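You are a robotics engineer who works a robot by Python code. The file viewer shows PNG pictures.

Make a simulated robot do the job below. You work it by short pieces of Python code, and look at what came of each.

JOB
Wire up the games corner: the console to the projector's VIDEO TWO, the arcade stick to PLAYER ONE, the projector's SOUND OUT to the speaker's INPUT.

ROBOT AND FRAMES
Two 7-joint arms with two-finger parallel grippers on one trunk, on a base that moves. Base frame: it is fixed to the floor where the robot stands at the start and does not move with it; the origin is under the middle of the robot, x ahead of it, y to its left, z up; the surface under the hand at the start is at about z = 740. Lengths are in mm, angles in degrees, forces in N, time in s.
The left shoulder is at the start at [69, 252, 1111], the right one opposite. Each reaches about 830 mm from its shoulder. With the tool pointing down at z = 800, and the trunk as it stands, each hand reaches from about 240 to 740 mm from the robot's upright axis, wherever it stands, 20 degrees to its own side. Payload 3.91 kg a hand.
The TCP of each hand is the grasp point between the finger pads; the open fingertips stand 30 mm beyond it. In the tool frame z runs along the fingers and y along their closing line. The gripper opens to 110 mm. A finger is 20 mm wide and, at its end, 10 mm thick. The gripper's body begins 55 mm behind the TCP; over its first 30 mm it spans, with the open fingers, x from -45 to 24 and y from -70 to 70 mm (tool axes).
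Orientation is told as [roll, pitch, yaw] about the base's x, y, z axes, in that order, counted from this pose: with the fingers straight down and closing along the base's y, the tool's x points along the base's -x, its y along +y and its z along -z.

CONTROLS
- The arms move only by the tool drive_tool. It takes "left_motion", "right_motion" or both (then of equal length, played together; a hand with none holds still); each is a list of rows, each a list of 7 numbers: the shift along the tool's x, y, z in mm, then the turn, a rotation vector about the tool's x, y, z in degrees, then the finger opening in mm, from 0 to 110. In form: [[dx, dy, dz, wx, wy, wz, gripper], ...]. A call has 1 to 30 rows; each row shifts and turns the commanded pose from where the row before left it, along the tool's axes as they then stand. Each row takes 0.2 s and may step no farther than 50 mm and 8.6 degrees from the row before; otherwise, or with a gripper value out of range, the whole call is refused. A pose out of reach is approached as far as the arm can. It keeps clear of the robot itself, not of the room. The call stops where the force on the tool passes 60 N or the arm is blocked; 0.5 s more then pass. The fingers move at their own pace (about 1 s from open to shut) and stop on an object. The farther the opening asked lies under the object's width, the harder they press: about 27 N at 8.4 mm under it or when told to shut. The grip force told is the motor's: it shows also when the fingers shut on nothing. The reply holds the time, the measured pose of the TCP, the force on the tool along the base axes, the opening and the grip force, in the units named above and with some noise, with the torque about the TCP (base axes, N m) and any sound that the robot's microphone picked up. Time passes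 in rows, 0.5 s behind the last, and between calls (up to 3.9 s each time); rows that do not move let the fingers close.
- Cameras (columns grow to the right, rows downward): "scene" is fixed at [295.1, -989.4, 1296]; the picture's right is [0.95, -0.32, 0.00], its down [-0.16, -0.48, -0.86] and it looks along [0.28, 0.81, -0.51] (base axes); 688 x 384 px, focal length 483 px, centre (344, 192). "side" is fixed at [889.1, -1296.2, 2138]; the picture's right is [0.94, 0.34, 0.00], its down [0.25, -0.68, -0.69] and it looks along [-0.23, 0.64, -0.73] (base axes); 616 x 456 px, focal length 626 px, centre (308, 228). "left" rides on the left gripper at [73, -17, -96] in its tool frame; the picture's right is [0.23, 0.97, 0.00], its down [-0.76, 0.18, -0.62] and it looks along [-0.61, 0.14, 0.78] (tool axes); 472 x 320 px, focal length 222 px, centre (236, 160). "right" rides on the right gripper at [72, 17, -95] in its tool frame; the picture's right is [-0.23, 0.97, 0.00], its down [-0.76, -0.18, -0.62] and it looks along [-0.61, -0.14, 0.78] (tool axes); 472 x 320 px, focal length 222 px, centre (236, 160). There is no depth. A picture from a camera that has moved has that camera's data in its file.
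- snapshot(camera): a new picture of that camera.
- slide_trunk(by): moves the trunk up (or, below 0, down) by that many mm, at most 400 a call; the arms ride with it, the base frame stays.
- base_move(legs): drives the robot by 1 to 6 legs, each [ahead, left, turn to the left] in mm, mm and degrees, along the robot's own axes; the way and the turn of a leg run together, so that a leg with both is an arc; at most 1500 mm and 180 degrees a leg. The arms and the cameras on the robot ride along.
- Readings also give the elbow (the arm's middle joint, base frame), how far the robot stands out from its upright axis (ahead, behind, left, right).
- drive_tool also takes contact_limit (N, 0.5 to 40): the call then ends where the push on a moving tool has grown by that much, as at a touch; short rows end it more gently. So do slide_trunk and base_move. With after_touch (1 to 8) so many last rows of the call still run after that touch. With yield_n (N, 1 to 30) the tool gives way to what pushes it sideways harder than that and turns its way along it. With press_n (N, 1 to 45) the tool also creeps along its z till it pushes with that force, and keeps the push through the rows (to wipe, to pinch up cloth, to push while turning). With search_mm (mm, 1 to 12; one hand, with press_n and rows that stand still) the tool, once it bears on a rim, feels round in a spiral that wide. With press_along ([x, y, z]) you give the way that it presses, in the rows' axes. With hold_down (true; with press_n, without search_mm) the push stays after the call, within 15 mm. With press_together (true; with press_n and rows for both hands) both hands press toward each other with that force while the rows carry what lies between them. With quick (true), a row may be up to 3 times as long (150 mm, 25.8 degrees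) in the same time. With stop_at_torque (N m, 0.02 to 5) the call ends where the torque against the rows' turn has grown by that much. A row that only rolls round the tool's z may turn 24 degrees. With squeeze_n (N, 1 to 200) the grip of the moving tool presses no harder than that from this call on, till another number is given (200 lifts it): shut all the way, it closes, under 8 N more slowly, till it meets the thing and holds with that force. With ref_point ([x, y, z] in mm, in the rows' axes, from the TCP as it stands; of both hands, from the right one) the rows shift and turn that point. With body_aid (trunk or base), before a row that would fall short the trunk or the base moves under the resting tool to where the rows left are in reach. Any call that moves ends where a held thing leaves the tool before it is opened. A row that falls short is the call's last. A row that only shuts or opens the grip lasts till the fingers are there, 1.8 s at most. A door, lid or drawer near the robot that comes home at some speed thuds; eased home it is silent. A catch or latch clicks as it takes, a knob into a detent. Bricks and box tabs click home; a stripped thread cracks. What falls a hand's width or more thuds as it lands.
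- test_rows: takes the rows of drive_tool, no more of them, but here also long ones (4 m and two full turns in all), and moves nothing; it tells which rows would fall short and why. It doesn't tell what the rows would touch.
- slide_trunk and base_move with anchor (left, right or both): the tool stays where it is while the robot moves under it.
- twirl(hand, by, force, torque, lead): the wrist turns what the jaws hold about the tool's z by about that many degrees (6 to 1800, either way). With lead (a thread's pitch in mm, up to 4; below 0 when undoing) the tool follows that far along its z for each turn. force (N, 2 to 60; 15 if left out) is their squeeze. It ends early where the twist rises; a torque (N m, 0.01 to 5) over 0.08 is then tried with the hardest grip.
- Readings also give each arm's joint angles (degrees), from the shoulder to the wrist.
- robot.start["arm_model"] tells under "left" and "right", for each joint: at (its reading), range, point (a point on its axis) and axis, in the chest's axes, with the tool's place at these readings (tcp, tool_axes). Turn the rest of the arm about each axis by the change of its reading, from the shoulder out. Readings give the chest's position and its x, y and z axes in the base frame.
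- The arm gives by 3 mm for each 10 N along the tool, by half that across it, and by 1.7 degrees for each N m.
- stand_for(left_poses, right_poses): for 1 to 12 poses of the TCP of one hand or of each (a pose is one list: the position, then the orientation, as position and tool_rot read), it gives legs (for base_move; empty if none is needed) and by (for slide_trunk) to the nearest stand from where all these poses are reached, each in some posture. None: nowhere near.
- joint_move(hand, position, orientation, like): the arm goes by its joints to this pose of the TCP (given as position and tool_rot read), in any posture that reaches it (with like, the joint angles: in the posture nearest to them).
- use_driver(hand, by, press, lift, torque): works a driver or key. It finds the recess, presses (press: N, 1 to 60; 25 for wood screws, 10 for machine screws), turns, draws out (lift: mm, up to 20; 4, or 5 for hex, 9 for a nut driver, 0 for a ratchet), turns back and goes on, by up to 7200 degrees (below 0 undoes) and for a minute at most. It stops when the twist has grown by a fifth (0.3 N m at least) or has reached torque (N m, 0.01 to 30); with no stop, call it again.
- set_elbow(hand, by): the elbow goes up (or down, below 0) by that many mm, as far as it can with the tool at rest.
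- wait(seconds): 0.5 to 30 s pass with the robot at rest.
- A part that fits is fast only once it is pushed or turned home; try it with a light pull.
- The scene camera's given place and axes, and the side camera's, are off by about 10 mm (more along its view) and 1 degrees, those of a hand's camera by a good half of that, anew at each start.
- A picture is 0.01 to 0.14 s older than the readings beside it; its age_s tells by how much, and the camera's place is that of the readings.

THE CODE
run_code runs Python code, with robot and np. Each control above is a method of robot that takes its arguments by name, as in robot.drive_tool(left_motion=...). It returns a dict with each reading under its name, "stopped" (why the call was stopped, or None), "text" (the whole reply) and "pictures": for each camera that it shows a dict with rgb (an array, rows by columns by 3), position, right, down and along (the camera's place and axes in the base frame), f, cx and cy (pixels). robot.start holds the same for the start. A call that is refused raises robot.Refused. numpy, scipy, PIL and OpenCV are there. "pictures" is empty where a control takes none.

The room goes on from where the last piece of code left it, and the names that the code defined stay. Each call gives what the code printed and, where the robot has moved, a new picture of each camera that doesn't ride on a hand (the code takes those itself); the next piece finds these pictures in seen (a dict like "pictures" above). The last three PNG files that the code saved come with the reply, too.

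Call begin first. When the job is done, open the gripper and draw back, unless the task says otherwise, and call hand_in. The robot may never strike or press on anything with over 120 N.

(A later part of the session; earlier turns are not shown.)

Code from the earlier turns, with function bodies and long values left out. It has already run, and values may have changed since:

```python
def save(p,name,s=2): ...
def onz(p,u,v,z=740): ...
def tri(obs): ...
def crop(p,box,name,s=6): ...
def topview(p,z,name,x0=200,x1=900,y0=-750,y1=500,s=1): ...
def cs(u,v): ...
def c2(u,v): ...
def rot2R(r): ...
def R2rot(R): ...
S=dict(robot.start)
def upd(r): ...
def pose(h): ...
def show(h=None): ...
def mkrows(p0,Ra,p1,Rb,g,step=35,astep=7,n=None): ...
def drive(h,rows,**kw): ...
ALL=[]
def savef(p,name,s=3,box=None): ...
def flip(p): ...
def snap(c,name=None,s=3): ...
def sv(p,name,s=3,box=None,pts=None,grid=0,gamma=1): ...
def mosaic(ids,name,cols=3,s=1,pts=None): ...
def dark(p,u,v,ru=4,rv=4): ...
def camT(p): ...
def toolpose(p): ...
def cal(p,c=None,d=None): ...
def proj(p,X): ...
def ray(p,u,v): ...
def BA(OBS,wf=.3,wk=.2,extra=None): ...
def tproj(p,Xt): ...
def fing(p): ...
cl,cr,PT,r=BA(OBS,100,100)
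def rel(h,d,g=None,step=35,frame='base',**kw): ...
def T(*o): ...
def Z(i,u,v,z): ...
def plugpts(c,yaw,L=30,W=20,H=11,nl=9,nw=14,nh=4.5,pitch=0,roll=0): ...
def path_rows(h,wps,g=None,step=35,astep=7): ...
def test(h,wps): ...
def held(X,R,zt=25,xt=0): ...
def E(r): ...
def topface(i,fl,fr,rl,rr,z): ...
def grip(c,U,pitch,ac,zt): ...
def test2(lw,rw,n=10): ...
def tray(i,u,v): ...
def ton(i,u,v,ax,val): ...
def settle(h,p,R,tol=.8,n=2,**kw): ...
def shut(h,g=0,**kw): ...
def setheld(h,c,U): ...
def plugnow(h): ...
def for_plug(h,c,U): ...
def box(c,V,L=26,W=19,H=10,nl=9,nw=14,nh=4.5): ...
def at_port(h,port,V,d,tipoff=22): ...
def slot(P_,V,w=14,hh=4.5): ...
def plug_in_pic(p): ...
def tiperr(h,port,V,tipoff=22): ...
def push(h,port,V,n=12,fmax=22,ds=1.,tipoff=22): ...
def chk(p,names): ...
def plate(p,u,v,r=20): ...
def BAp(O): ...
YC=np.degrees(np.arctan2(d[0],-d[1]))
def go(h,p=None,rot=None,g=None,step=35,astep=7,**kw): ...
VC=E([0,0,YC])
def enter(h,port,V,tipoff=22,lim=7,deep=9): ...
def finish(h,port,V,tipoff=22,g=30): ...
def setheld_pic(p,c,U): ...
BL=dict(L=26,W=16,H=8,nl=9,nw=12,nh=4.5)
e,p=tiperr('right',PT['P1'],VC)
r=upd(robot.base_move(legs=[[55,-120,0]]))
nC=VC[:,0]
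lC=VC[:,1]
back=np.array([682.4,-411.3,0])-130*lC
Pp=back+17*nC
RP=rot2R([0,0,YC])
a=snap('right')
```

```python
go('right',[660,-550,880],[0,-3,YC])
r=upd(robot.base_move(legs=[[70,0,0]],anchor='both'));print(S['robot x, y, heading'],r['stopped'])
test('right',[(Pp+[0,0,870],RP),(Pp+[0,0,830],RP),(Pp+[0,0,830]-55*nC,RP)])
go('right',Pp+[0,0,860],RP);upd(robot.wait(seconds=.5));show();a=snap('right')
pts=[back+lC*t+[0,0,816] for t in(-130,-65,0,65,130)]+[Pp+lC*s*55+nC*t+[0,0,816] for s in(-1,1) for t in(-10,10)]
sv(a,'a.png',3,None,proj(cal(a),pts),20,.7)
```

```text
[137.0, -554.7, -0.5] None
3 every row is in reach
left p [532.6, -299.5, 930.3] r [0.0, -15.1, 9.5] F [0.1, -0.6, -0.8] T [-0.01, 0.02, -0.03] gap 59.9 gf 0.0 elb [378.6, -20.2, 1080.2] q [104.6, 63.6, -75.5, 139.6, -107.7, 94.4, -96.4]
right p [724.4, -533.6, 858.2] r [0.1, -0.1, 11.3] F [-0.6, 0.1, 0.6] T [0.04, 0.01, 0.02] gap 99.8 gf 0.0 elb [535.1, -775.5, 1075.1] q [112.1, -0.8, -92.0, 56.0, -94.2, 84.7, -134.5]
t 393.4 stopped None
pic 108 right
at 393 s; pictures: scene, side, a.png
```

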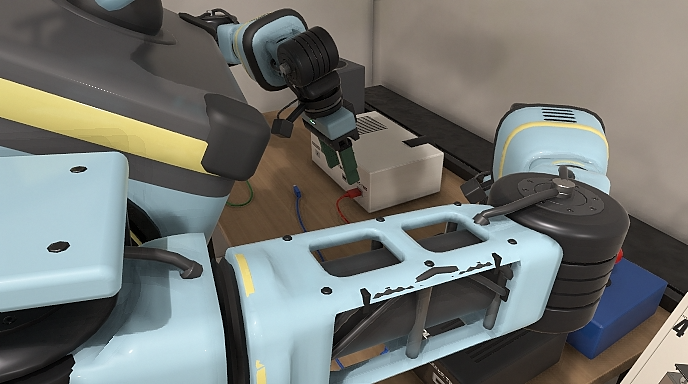

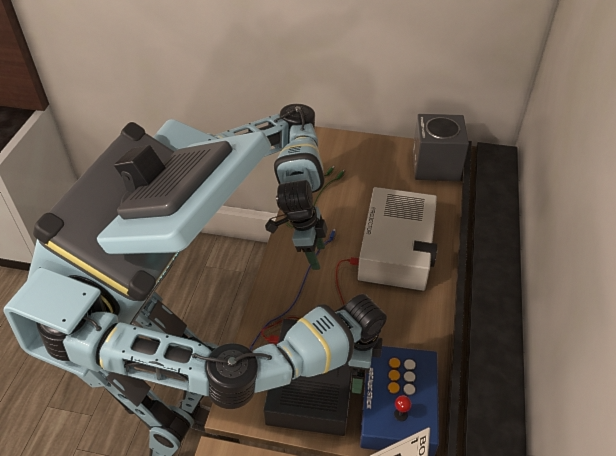

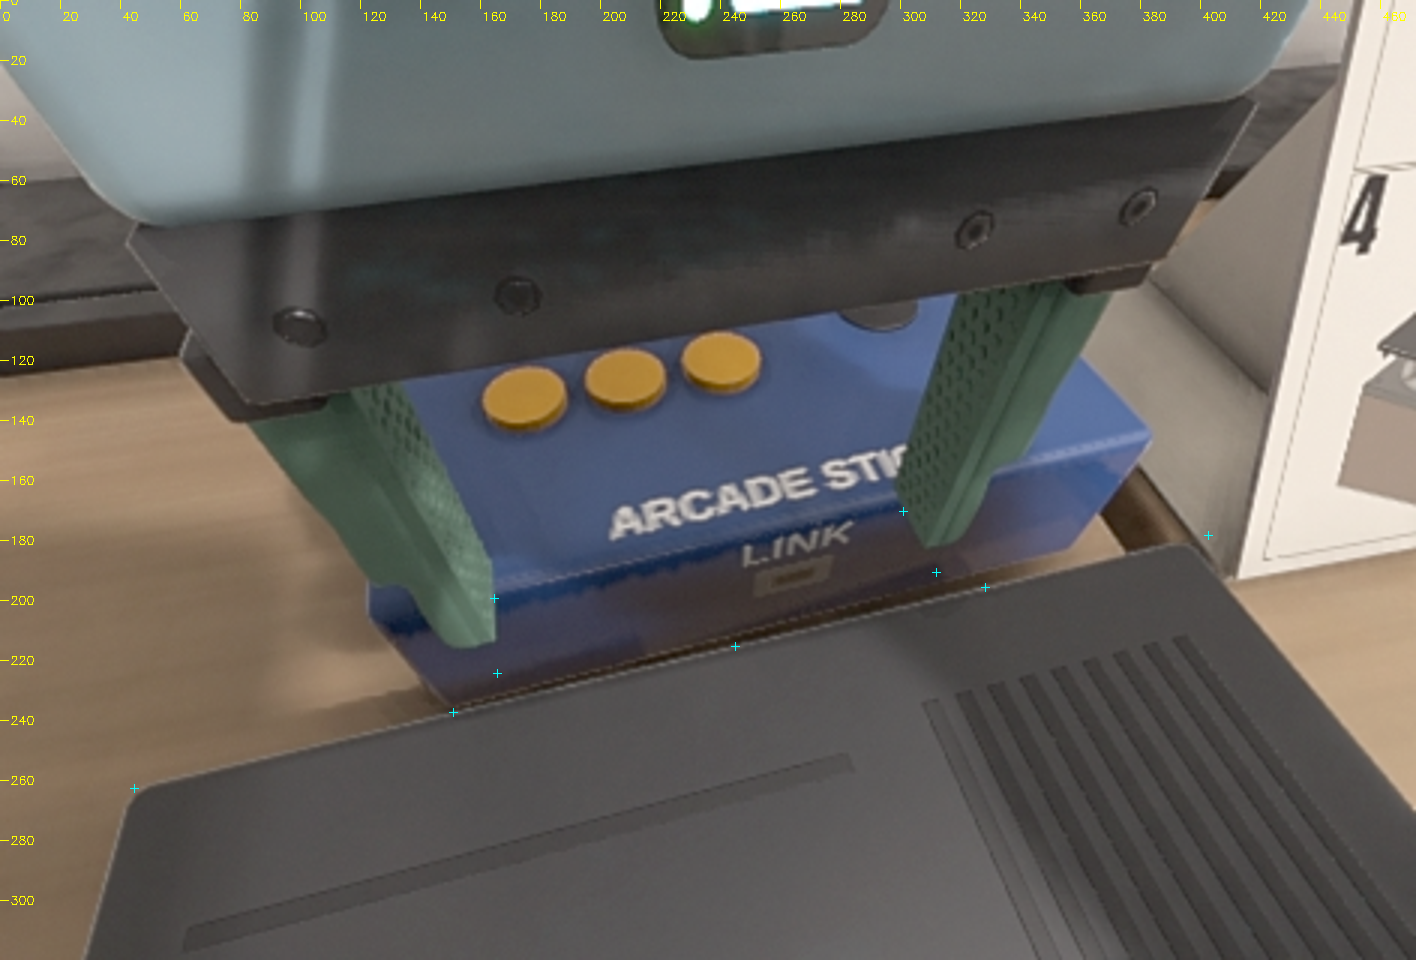

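```python
Pp=back+16*nC+3*lC
go('right',Pp+[0,0,829],RP,step=4,contact_limit=4);show('right')
rel('right',-nC*12,step=1,contact_limit=4);pc=pose('right')[0];print('touch at',(pc-back)@nC)
for i in range(8):
    drive('right',[[2,0,0,0,0,0,100]]+[[0,0,0,0,0,0,100]]*2)
    F=VC.T@np.array(S['right_contact_force']);print(VC.T@(pose('right')[0]-pc),F,VC.T@np.array(S['right_torque']))
    if F[0]>32:break
```

```text
right p [724.2, -533.2, 830.3] r [0.1, 0.1, 11.8] F [0.1, 0.4, 0.5] T [-0.01, 0.0, -0.05] gap 99.8 gf 0.0 elb [531.2, -770.1, 1064.2] q [109.6, -1.5, -93.3, 54.3, -95.4, 82.4, -135.7]
t 395.3 stopped None
STOP: stopped in row 8 (right hand): the force on the tool changed by as much as was asked; the commanded pose now lies on the row's line, as far along as the tool got
touch at 12.499465622385587
[-0.1   0.02  0.  ] [ 6.03  1.01 -0.3 ] [-0.05 -0.11 -0.05]
[-0.2   0.04  0.1 ] [11.68  1.69 -1.  ] [-0.02 -0.2   0.  ]
[-2.2  -0.77  1.4 ] [16.24  1.07 -2.  ] [ 0.   -0.23  0.05]
[-3.82  0.27  0.3 ] [16.81  1.36 -0.6 ] [-0.01 -0.24 -0.03]
[-5.34 -1.15  1.  ] [17.63 -0.14 -1.7 ] [-0.01 -0.25 -0.03]
[-6.57 -0.7   1.6 ] [17.14  0.47  1.1 ] [ 0.03 -0.27 -0.03]
[-7.73 -1.38  2.9 ] [18.01  0.71  1.1 ] [ 0.03 -0.24  0.01]
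[-8.94 -0.31  2.1 ] [17.79 -0.37  2.5 ] [-0.04 -0.27 -0.05]
at 403 s; pictures: scene, side
```

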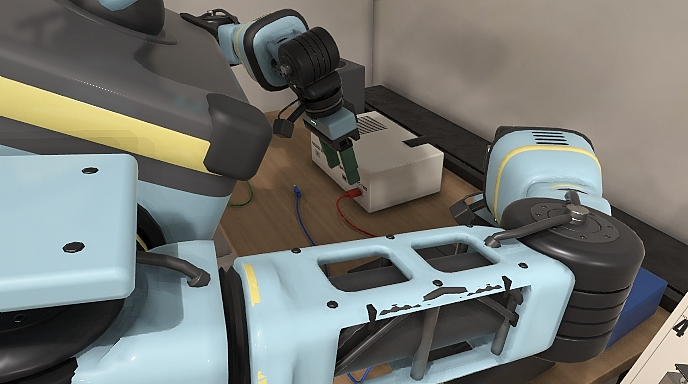

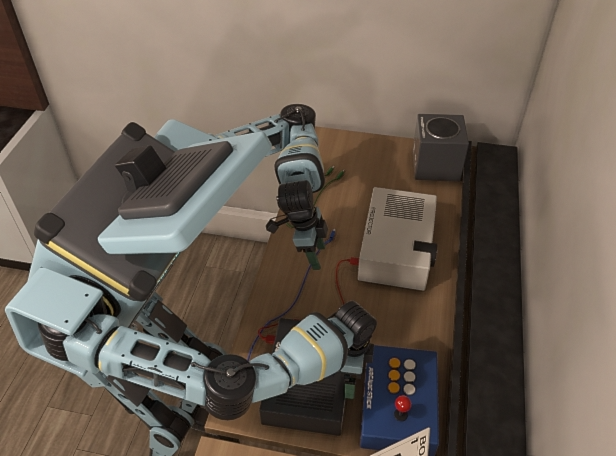

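```python
for i in range(4):
    d=VC.T@(pose('right')[0]-pc);rem=40+d[0]
    if rem<1.2:break
    st=min(rem,12);rel('right',-nC*st+[0,0,-max(d[2]-1,0)*.5],step=2)
    print(VC.T@(pose('right')[0]-pc),VC.T@np.array(S['right_contact_force']))
rel('right',nC*20,step=4);rel('right',[0,0,45])
ids=[]
for p_,r_ in [([725,-560,862],[0,0,12]),([715,-500,865],[0,0,-30]),([700,-570,870],[0,-15,12]),([730,-600,865],[0,0,40])]:
    go('right',p_,r_);upd(robot.wait(seconds=.5));ids.append(snap('right')['id'])
mosaic(ids,'a.png',2,1.5);show('right')
```

```text
[-21.89  -1.24   3.  ] [19.61  0.58  3.3 ]
[-33.46  -1.42   2.2 ] [21.1   0.38  3.9 ]
[-39.66  -1.28   3.4 ] [18.99  1.02  4.3 ]
pic 109 right
pic 110 right
pic 111 right
pic 112 right
right p [729.9, -600.0, 865.0] r [0.0, 0.0, 40.1] F [-0.2, 0.2, -0.3] T [0.01, 0.0, -0.01] gap 99.8 gf 0.0 elb [533.5, -836.0, 1093.1] q [114.6, 9.8, -94.9, 65.9, -91.1, 83.3, -164.0]
t 417.4 stopped None
at 417 s; pictures: scene, side, a.png
```

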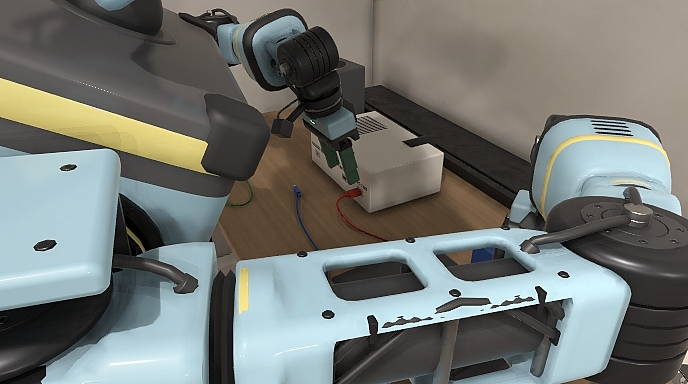

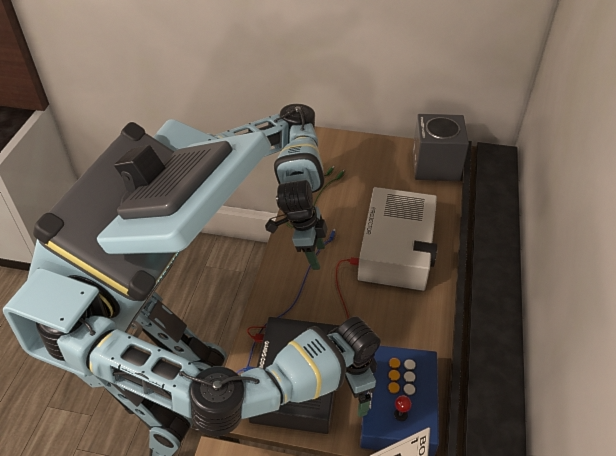

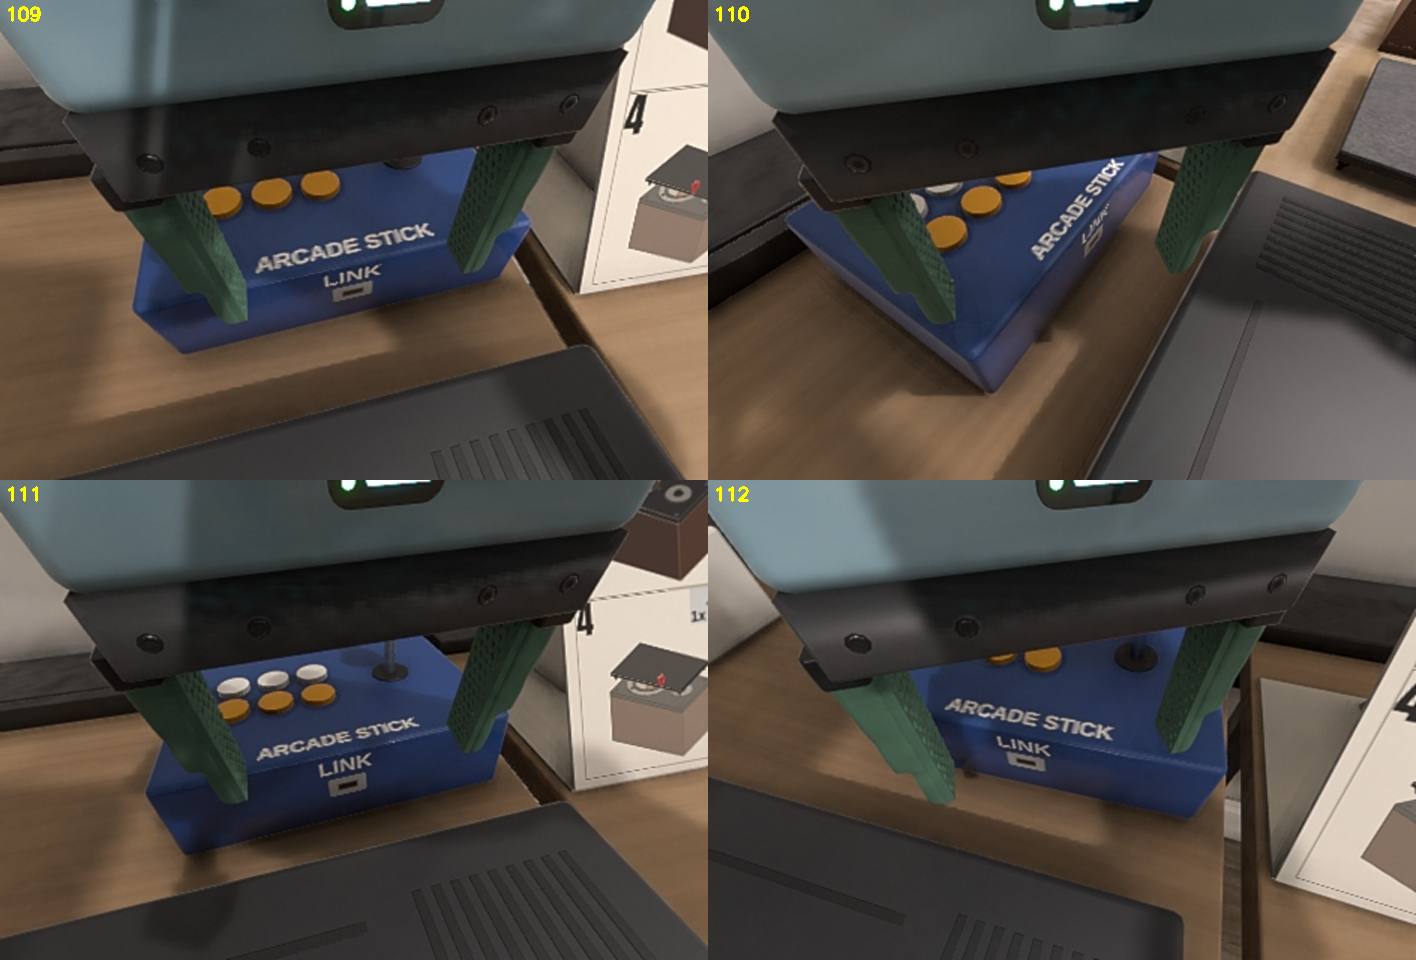

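```python
O3=[]
for i,uv in {109:(353/1.5,291/1.5),111:(348/1.5,305/1.5),112:(318/1.5,282/1.5),68:(809/3,528/3),108:(793/3,576/3)}.items():
    q=plate(ALL[i],*uv);print(i,uv,q);O3.append((i,'LK',*q))
O3.append((110,'LK',(1094-708)/1.5,243/1.5))
Q=BAp(O3);print(Q);PT.update(Q)
for i,k,u,v in O3: print(i,proj(cal(ALL[i]),Q['LK'])-[u,v],end=' ')
print()
def line(i,p1,p2,z):
    a,b=Z(i,*p1,z),Z(i,*p2,z);d=b-a;return a,b,np.degrees(np.arctan2(d[0],-d[1]))
print('stick bottom',line(109,(186/1.5,353/1.5),(497/1.5,276/1.5),740),line(111,(187/1.5,374/1.5),(490/1.5,299/1.5),740))
print('console back',line(109,(70/1.5,478/1.5),(578/1.5,345/1.5),815.8),line(111,(2/1.5,454/1.5),(558/1.5,323/1.5),815.8))
a,b,_=line(111,(2/1.5,454/1.5),(558/1.5,323/1.5),815.8);print('shift',(a-back)@nC,(b-back)@nC, 'gap at link',(Q['LK']-(a+b)/2)@nC)
print('sheet corner',Z(112,(1277-708)/1.5,(877-480)/1.5,742))
sv(ALL[111],'a.png',8,(90,160,350,260),proj(cal(ALL[111]),slot(PT['LK'],E([0,0,13]),12)),10,.6)
```

```text
109 (235.33333333333334, 194.0) (np.float64(235.15), np.float64(194.675))
111 (232.0, 203.33333333333334) (np.float64(231.93484419263456), np.float64(203.49220963172803))
112 (212.0, 188.0) (np.float64(212.15793135435993), np.float64(188.07305194805195))
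68 (269.6666666666667, 176.0) (np.float64(269.52002164502164), np.float64(176.44642857142858))
108 (264.3333333333333, 192.0) (np.float64(264.5349236641221), np.float64(192.3746183206107))
cost 2.0447493354261157 1.1435470606746496
{'LK': array([ 749.29, -561.39,  777.37])}
109 [-0.44  0.54] 111 [0.09 0.23] 112 [-0.05 -0.07] 68 [0.04 0.14] 108 [ 0.28 -0.05] 110 [-0.42 -0.73] 
stick bottom (array([ 727.69, -446.34,  740.  ]), array([ 782.17, -678.09,  740.  ]), np.float64(13.226770710307887)) (array([ 728.93, -443.73,  740.  ]), array([ 781.4 , -675.17,  740.  ]), np.float64(12.772242376118076))
console back (array([ 652.96, -455.02,  815.8 ]), array([ 696.16, -664.33,  815.8 ]), np.float64(11.660373913031751)) (array([ 648.98, -431.53,  815.8 ]), array([ 693.97, -663.9 ,  815.8 ]), np.float64(10.95869454843892))
shift -36.79790044355419 -39.27572958050872 gap at link 73.49881638339396
sheet corner [ 763.74 -733.87  742.  ]
at 417 s; pictures: none, as the robot has not moved
```

```python
PT['LK'][2]=777.7;YS=13.0;VS=E([0,0,YS])
go('right',[680,-570,930],[0,-5,15]);go('right',[570,-650,940],[0,-10,10],g=40)
r=upd(robot.base_move(legs=[[-70,70,0]],anchor='left'));print(S['robot x, y, heading'],r['stopped'])
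c2=onz(seen['side'],333,235,750);print(c2)
go('left',[490,-110,860],[0,0,50]);go('left',[500,-75,815],[0,10,80],g=50);upd(robot.wait(seconds=.5));a=snap('left');show()
sv(a,'a.png',3,None,None,20,.8)
```

```text
[71.2, -484.6, -0.3] None
[521.52 -68.15 750.  ]
pic 113 left
left p [500.9, -75.3, 813.7] r [0.1, 10.0, 80.1] F [-0.1, 0.7, 0.5] T [0.0, -0.01, -0.01] gap 50.0 gf 0.1 elb [233.2, 81.2, 1074.9] q [88.1, 76.8, -75.5, 106.2, -90.9, 74.4, -72.2]
right p [502.7, -584.4, 938.4] r [0.2, -9.8, 9.9] F [0.0, -0.1, -0.3] T [0.0, -0.01, 0.03] gap 40.0 gf 0.0 elb [427.0, -893.7, 1141.2] q [123.1, 32.7, -93.7, 121.1, -96.8, 84.8, -101.4]
t 426.5 stopped None
at 426 s; pictures: scene, side, a.png
```

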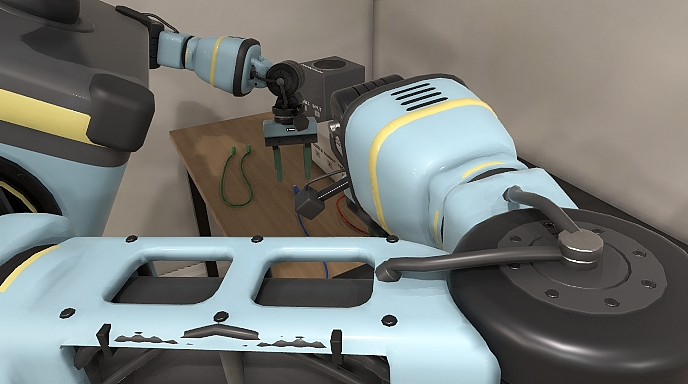

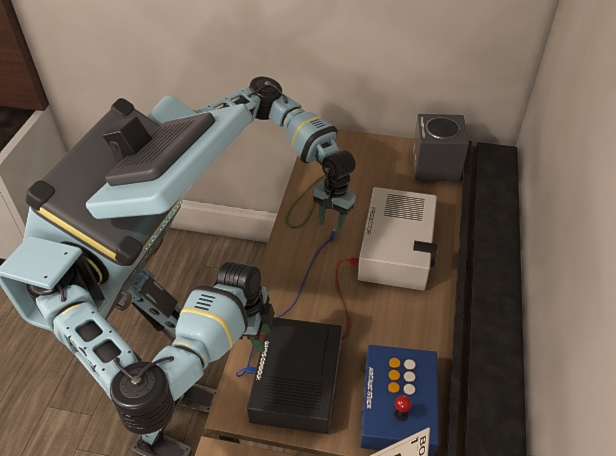

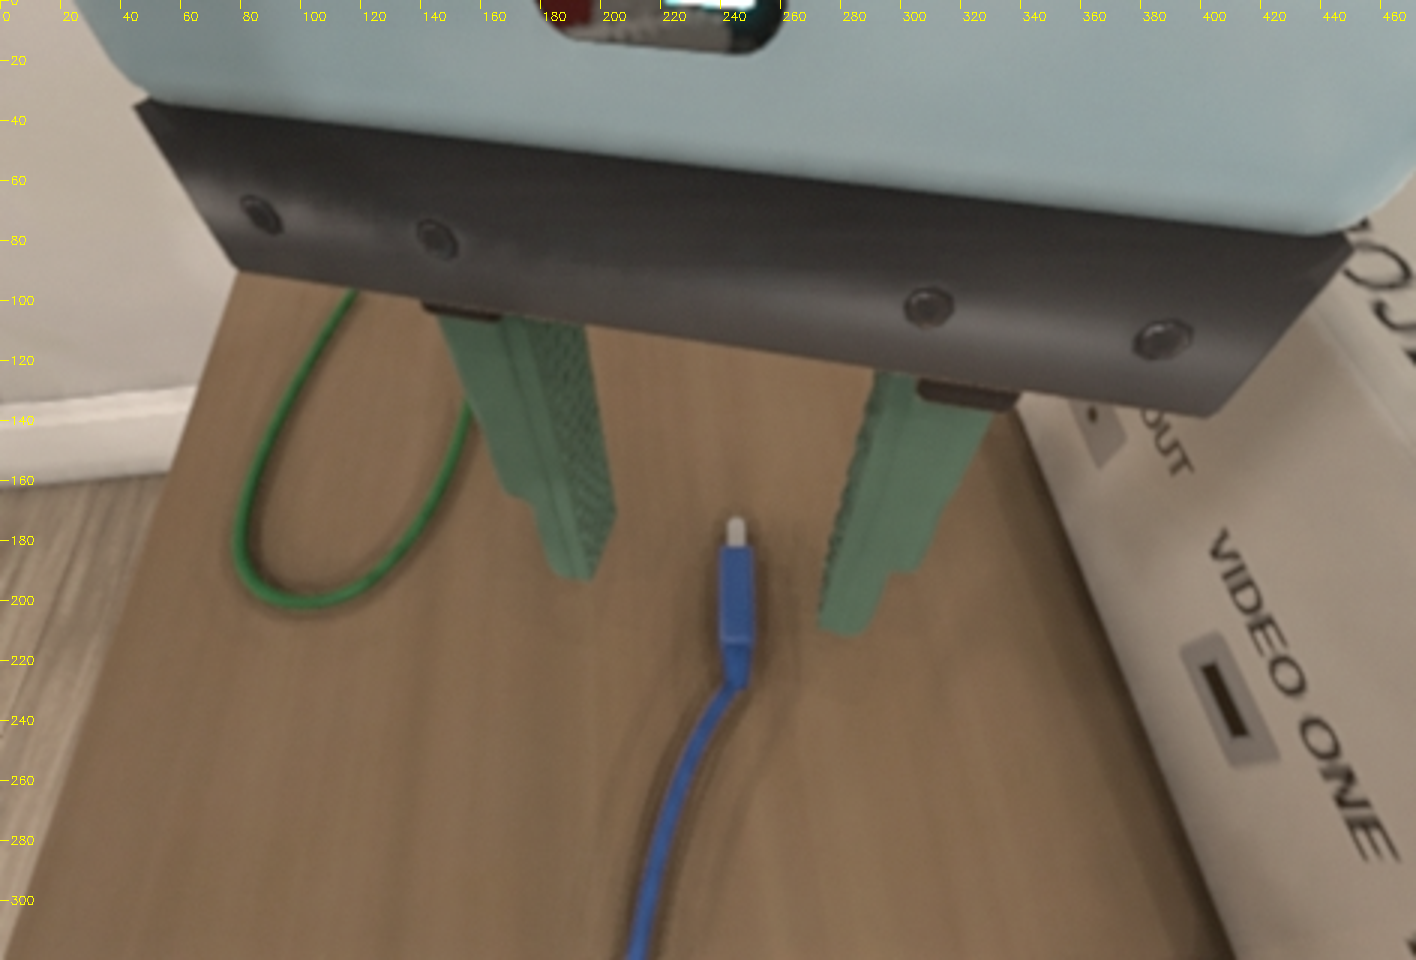

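```python
c2,h2=topface(113,(240.2,182.2),(250.6,182.3),(239.9,213.5),(251.2,213.8),755.5);c2[2]=747.5
G0=grip(c2,E([0,0,h2]),20,14.5,26.8)
go('left',G0[0]+[0,0,20],G0[1],g=22);settle('left',G0[0]+[0,0,20],G0[1],n=1);go('left',*G0,step=4,contact_limit=4);show('left');print(G0[0])
shut('left');upd(robot.wait(seconds=.5));a=snap('left');setheld_pic(a,c2,E([0,0,h2]))
c,U=plug_in_pic(a);sv(a,'a.png',8,(180,150,320,270),proj(cal(a),box(c,U@E([90,0,0]),**BL)),10,.7)
rel('left',[-10,-40,40],step=15)
go('right',[480,-760,980],[20,-10,10])
go('left',*for_plug('left',[470,-260,880],E([0,0,55])),step=25)
HC=np.array([490,-480,960.]);hh=25
go('left',*for_plug('left',HC,E([-45,0,hh])),step=25);upd(robot.wait(seconds=.5));a=snap('left');sv(a,'b.png',3,gamma=.7);show()
```

```text
c [505.84 -75.99 755.5 ] h 91.7 L 26.8 W 8.8 8.9
left p [504.6, -52.3, 772.7] r [0.0, 20.1, 91.8] F [-1.0, -0.6, 0.4] T [-0.01, 0.04, -0.01] gap 22.1 gf 0.7 elb [221.6, 84.1, 1058.9] q [84.0, 78.6, -76.7, 97.6, -79.2, 63.7, -76.0]
t 429.5 stopped None
[505.14 -52.34 772.68]
left gap 7.9 gf 27.2
pic 114 left
held [12.58  0.   31.28]
pic 115 left
left p [502.2, -454.7, 979.5] r [-46.8, 13.8, 10.8] F [-0.7, -0.2, -0.8] T [-0.01, -0.05, -0.01] gap 7.9 gf 26.9 elb [391.0, -40.8, 1018.6] q [95.6, 41.0, -63.4, 119.5, -84.8, 61.8, -91.5]
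right p [478.7, -761.9, 981.9] r [20.1, -10.0, 9.8] F [0.1, 0.0, -0.7] T [0.0, -0.01, -0.02] gap 40.0 gf 0.0 elb [247.1, -1054.9, 1120.2] q [123.1, 74.7, -85.4, 127.1, -75.5, 75.5, -139.9]
t 438.3 stopped None
at 438 s; pictures: scene, side, a.png, b.png
```

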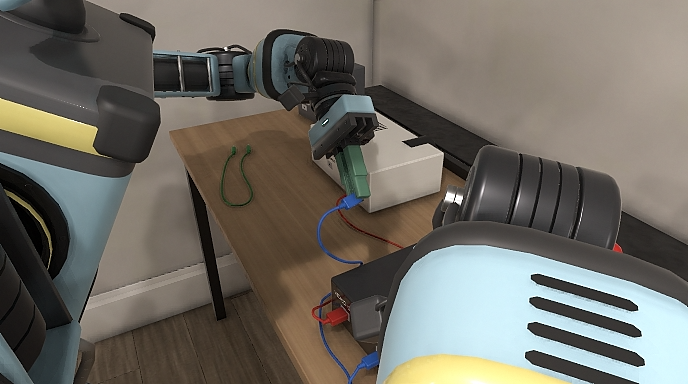

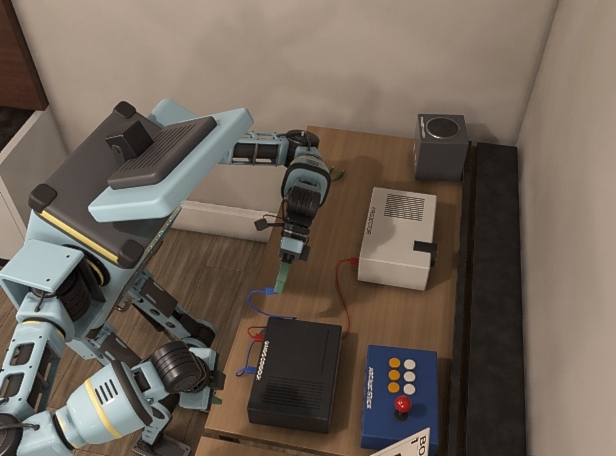

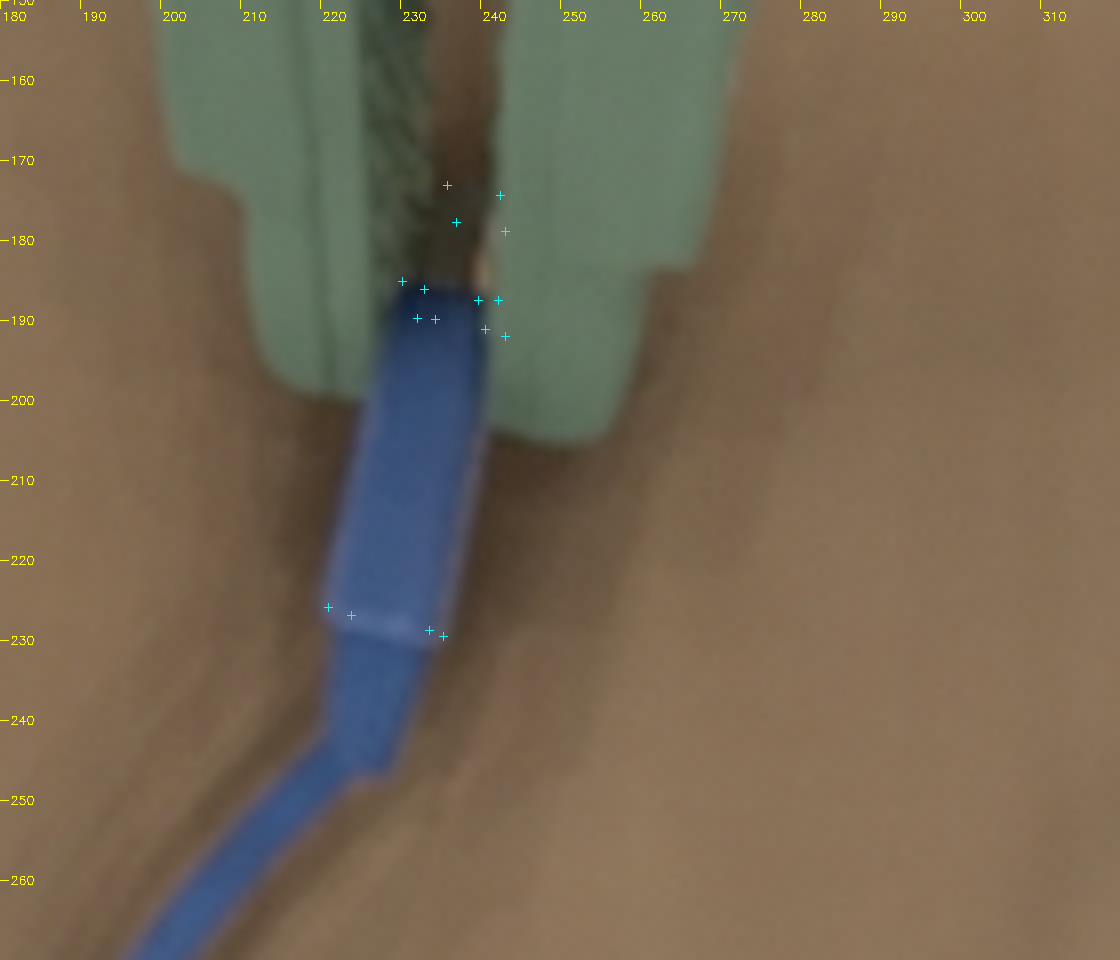

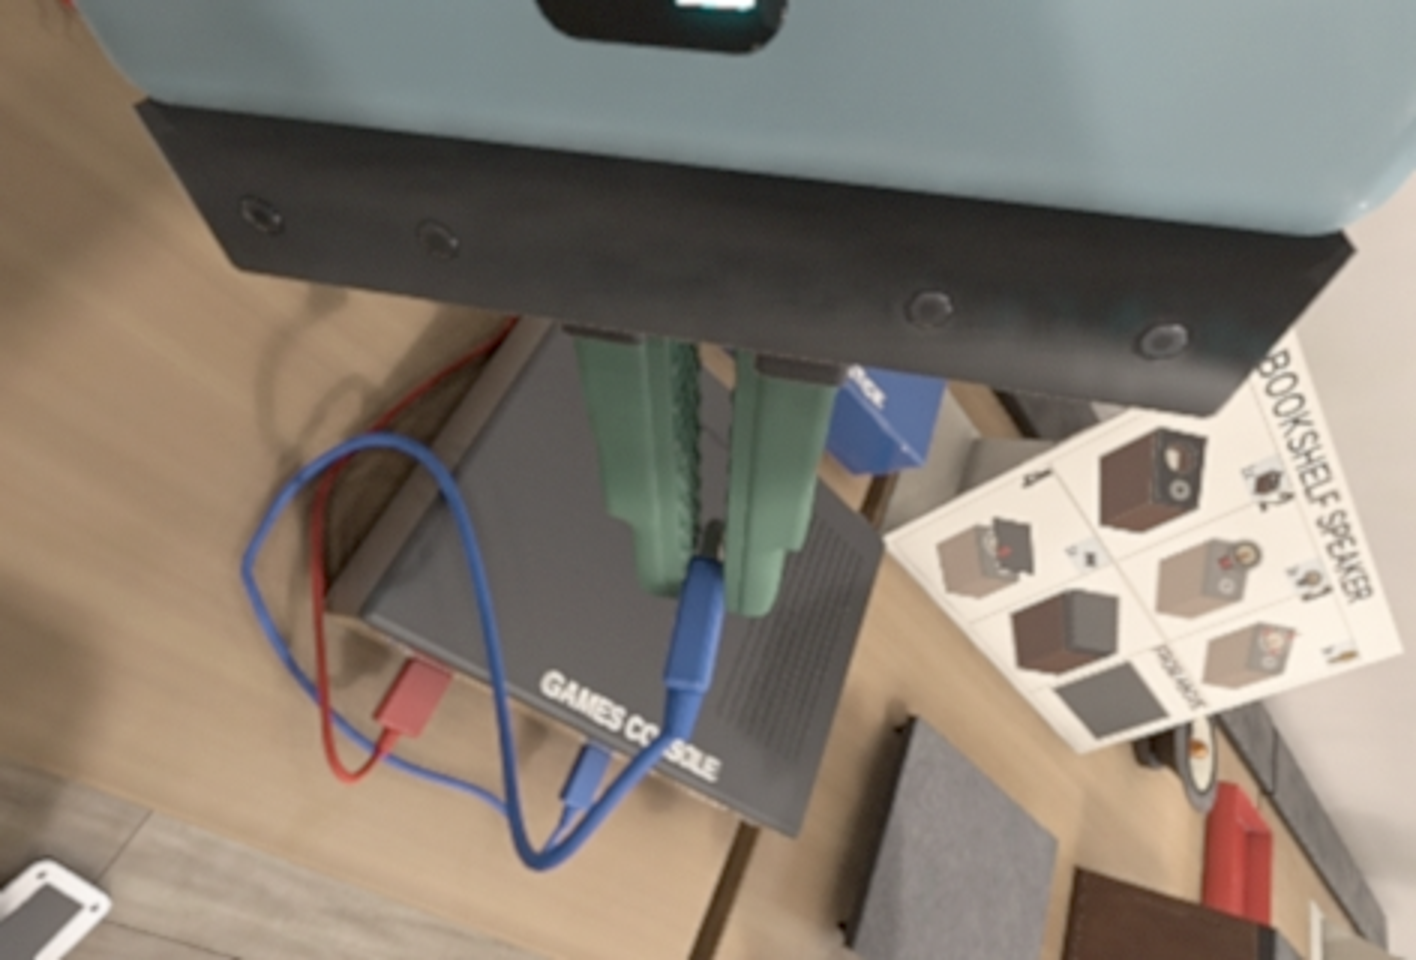

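```python
go('right',[470,-740,1000],[0,-10,10])
go('left',*for_plug('left',[470,-440,900],E([-45,0,hh])),step=25)
r=upd(robot.base_move(legs=[[-130,0,0],[-90,-110,0]]));print(S['robot x, y, heading'],r['stopped']);upd(robot.wait(seconds=1))
a=snap('left');sv(a,'a.png',3,gamma=.7);b=snap('right');sv(b,'b.png',3,gamma=.7);show()
```

```text
[-153.8, -597.7, -0.5] None
pic 116 left
pic 117 right
left p [262.0, -522.1, 918.3] r [-46.6, 14.1, 10.4] F [0.1, 0.3, -0.6] T [0.02, -0.03, -0.04] gap 7.9 gf 27.1 elb [128.7, -108.1, 993.8] q [86.4, 49.5, -64.0, 123.4, -85.5, 57.6, -99.9]
right p [250.8, -847.3, 999.0] r [-0.3, -10.1, 10.1] F [0.2, 0.4, -0.7] T [0.03, 0.01, -0.03] gap 40.0 gf 0.0 elb [88.3, -1130.8, 1146.5] q [129.2, 62.4, -85.7, 133.0, -86.4, 91.7, -119.9]
t 444.2 stopped None
at 444 s; pictures: scene, side, a.png, b.png
```

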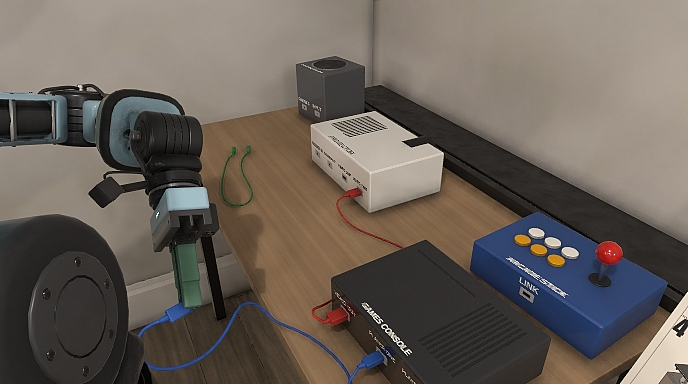

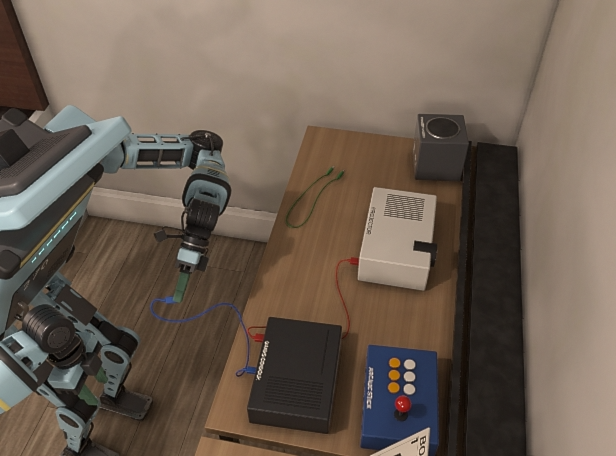

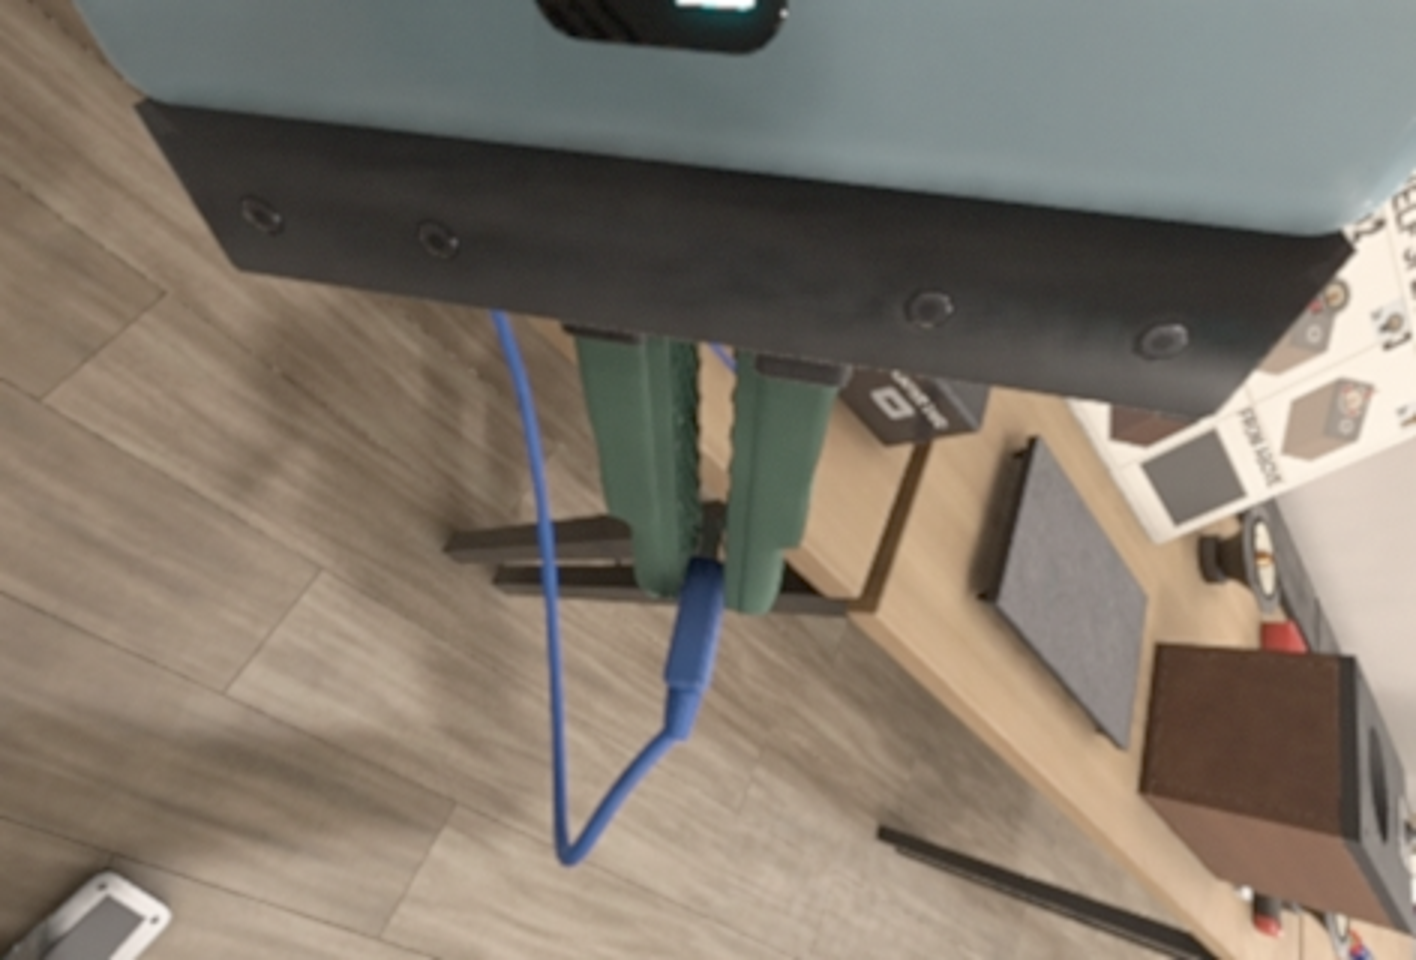

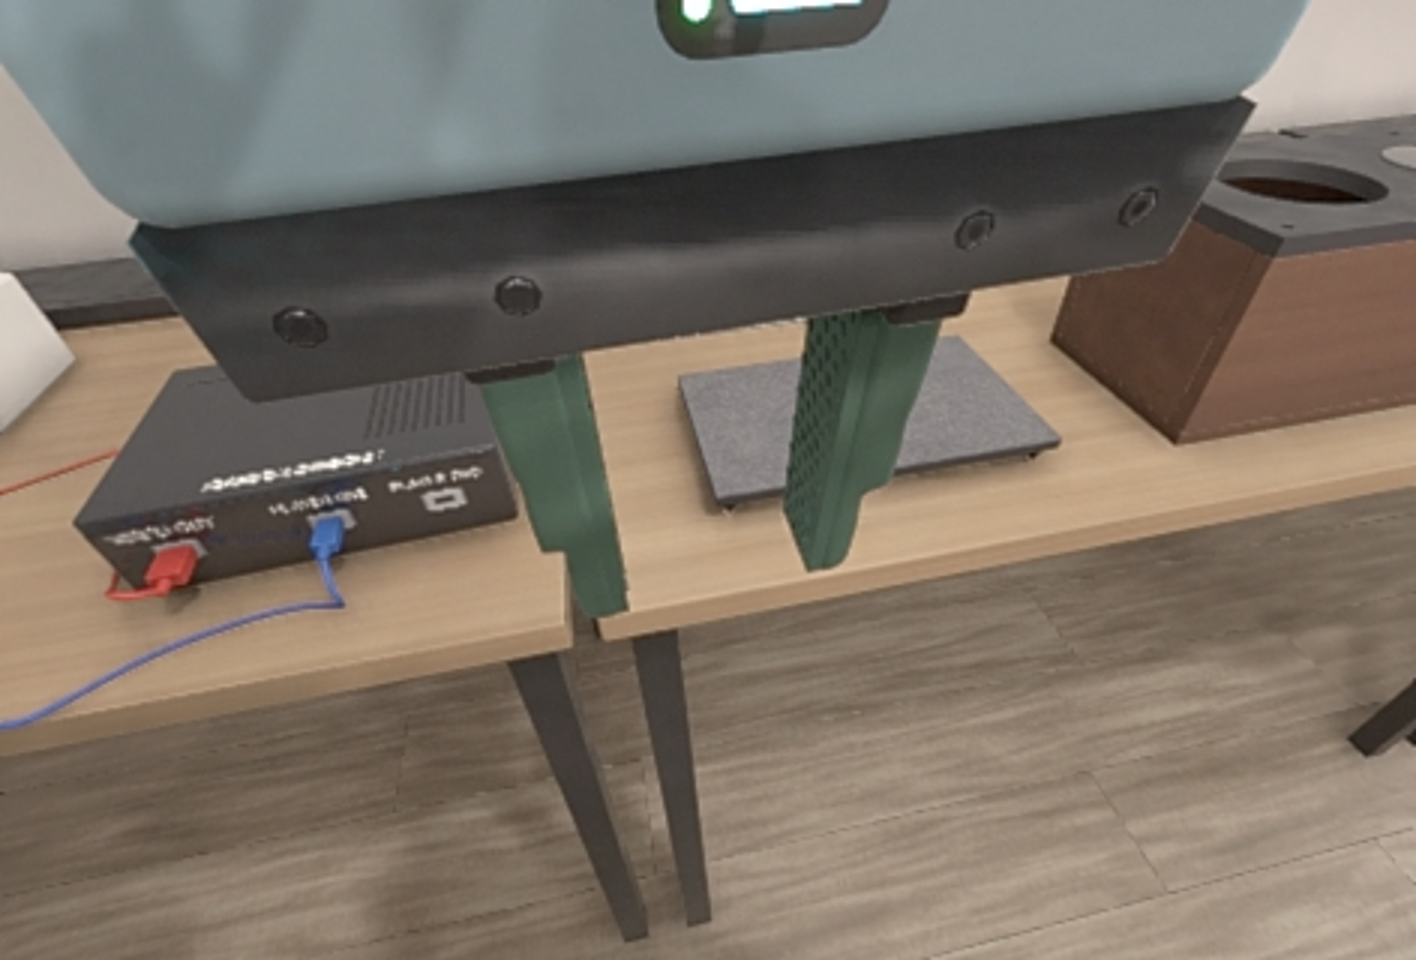

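```python
HC=np.array([320,-570,990.]);hh=25
go('right',[280,-840,1080],[25,-8,12],g=27)
go('left',*for_plug('left',HC,E([-45,0,hh])),step=25);upd(robot.wait(seconds=.5));a=snap('left')
c,U=plug_in_pic(a);V=U@E([90,0,0])
Rpre=grip(c,V,-10,-7,60)
go('right',Rpre[0]+[0,-60,30],Rpre[1],g=27);go('right',*Rpre,contact_limit=5);upd(robot.wait(seconds=.5));show()
a=snap('left');b=snap('right')
sv(a,'a.png',5,(130,110,370,300),proj(cal(a),box(c,V,**BL)),10,.7);sv(b,'b.png',8,(170,140,320,260),proj(cal(b),box(c,V,**BL)),10,.7)
```

```text
pic 118 left
left p [332.4, -544.3, 1009.0] r [-46.8, 14.0, 10.9] F [0.5, 0.7, -0.1] T [0.01, 0.01, -0.03] gap 7.9 gf 26.7 elb [182.0, -156.0, 1030.9] q [98.5, 39.3, -59.4, 108.7, -77.8, 67.8, -99.6]
right p [322.3, -614.7, 1033.6] r [45.6, -7.5, 17.9] F [0.2, -0.7, 1.3] T [0.01, -0.01, 0.01] gap 27.1 gf 0.1 elb [202.8, -1017.3, 1112.7] q [117.8, 35.1, -79.5, 102.9, -62.0, 61.6, -138.3]
t 452.4 stopped None
pic 119 left
pic 120 right
at 452 s; pictures: scene, side, a.png, b.png
```

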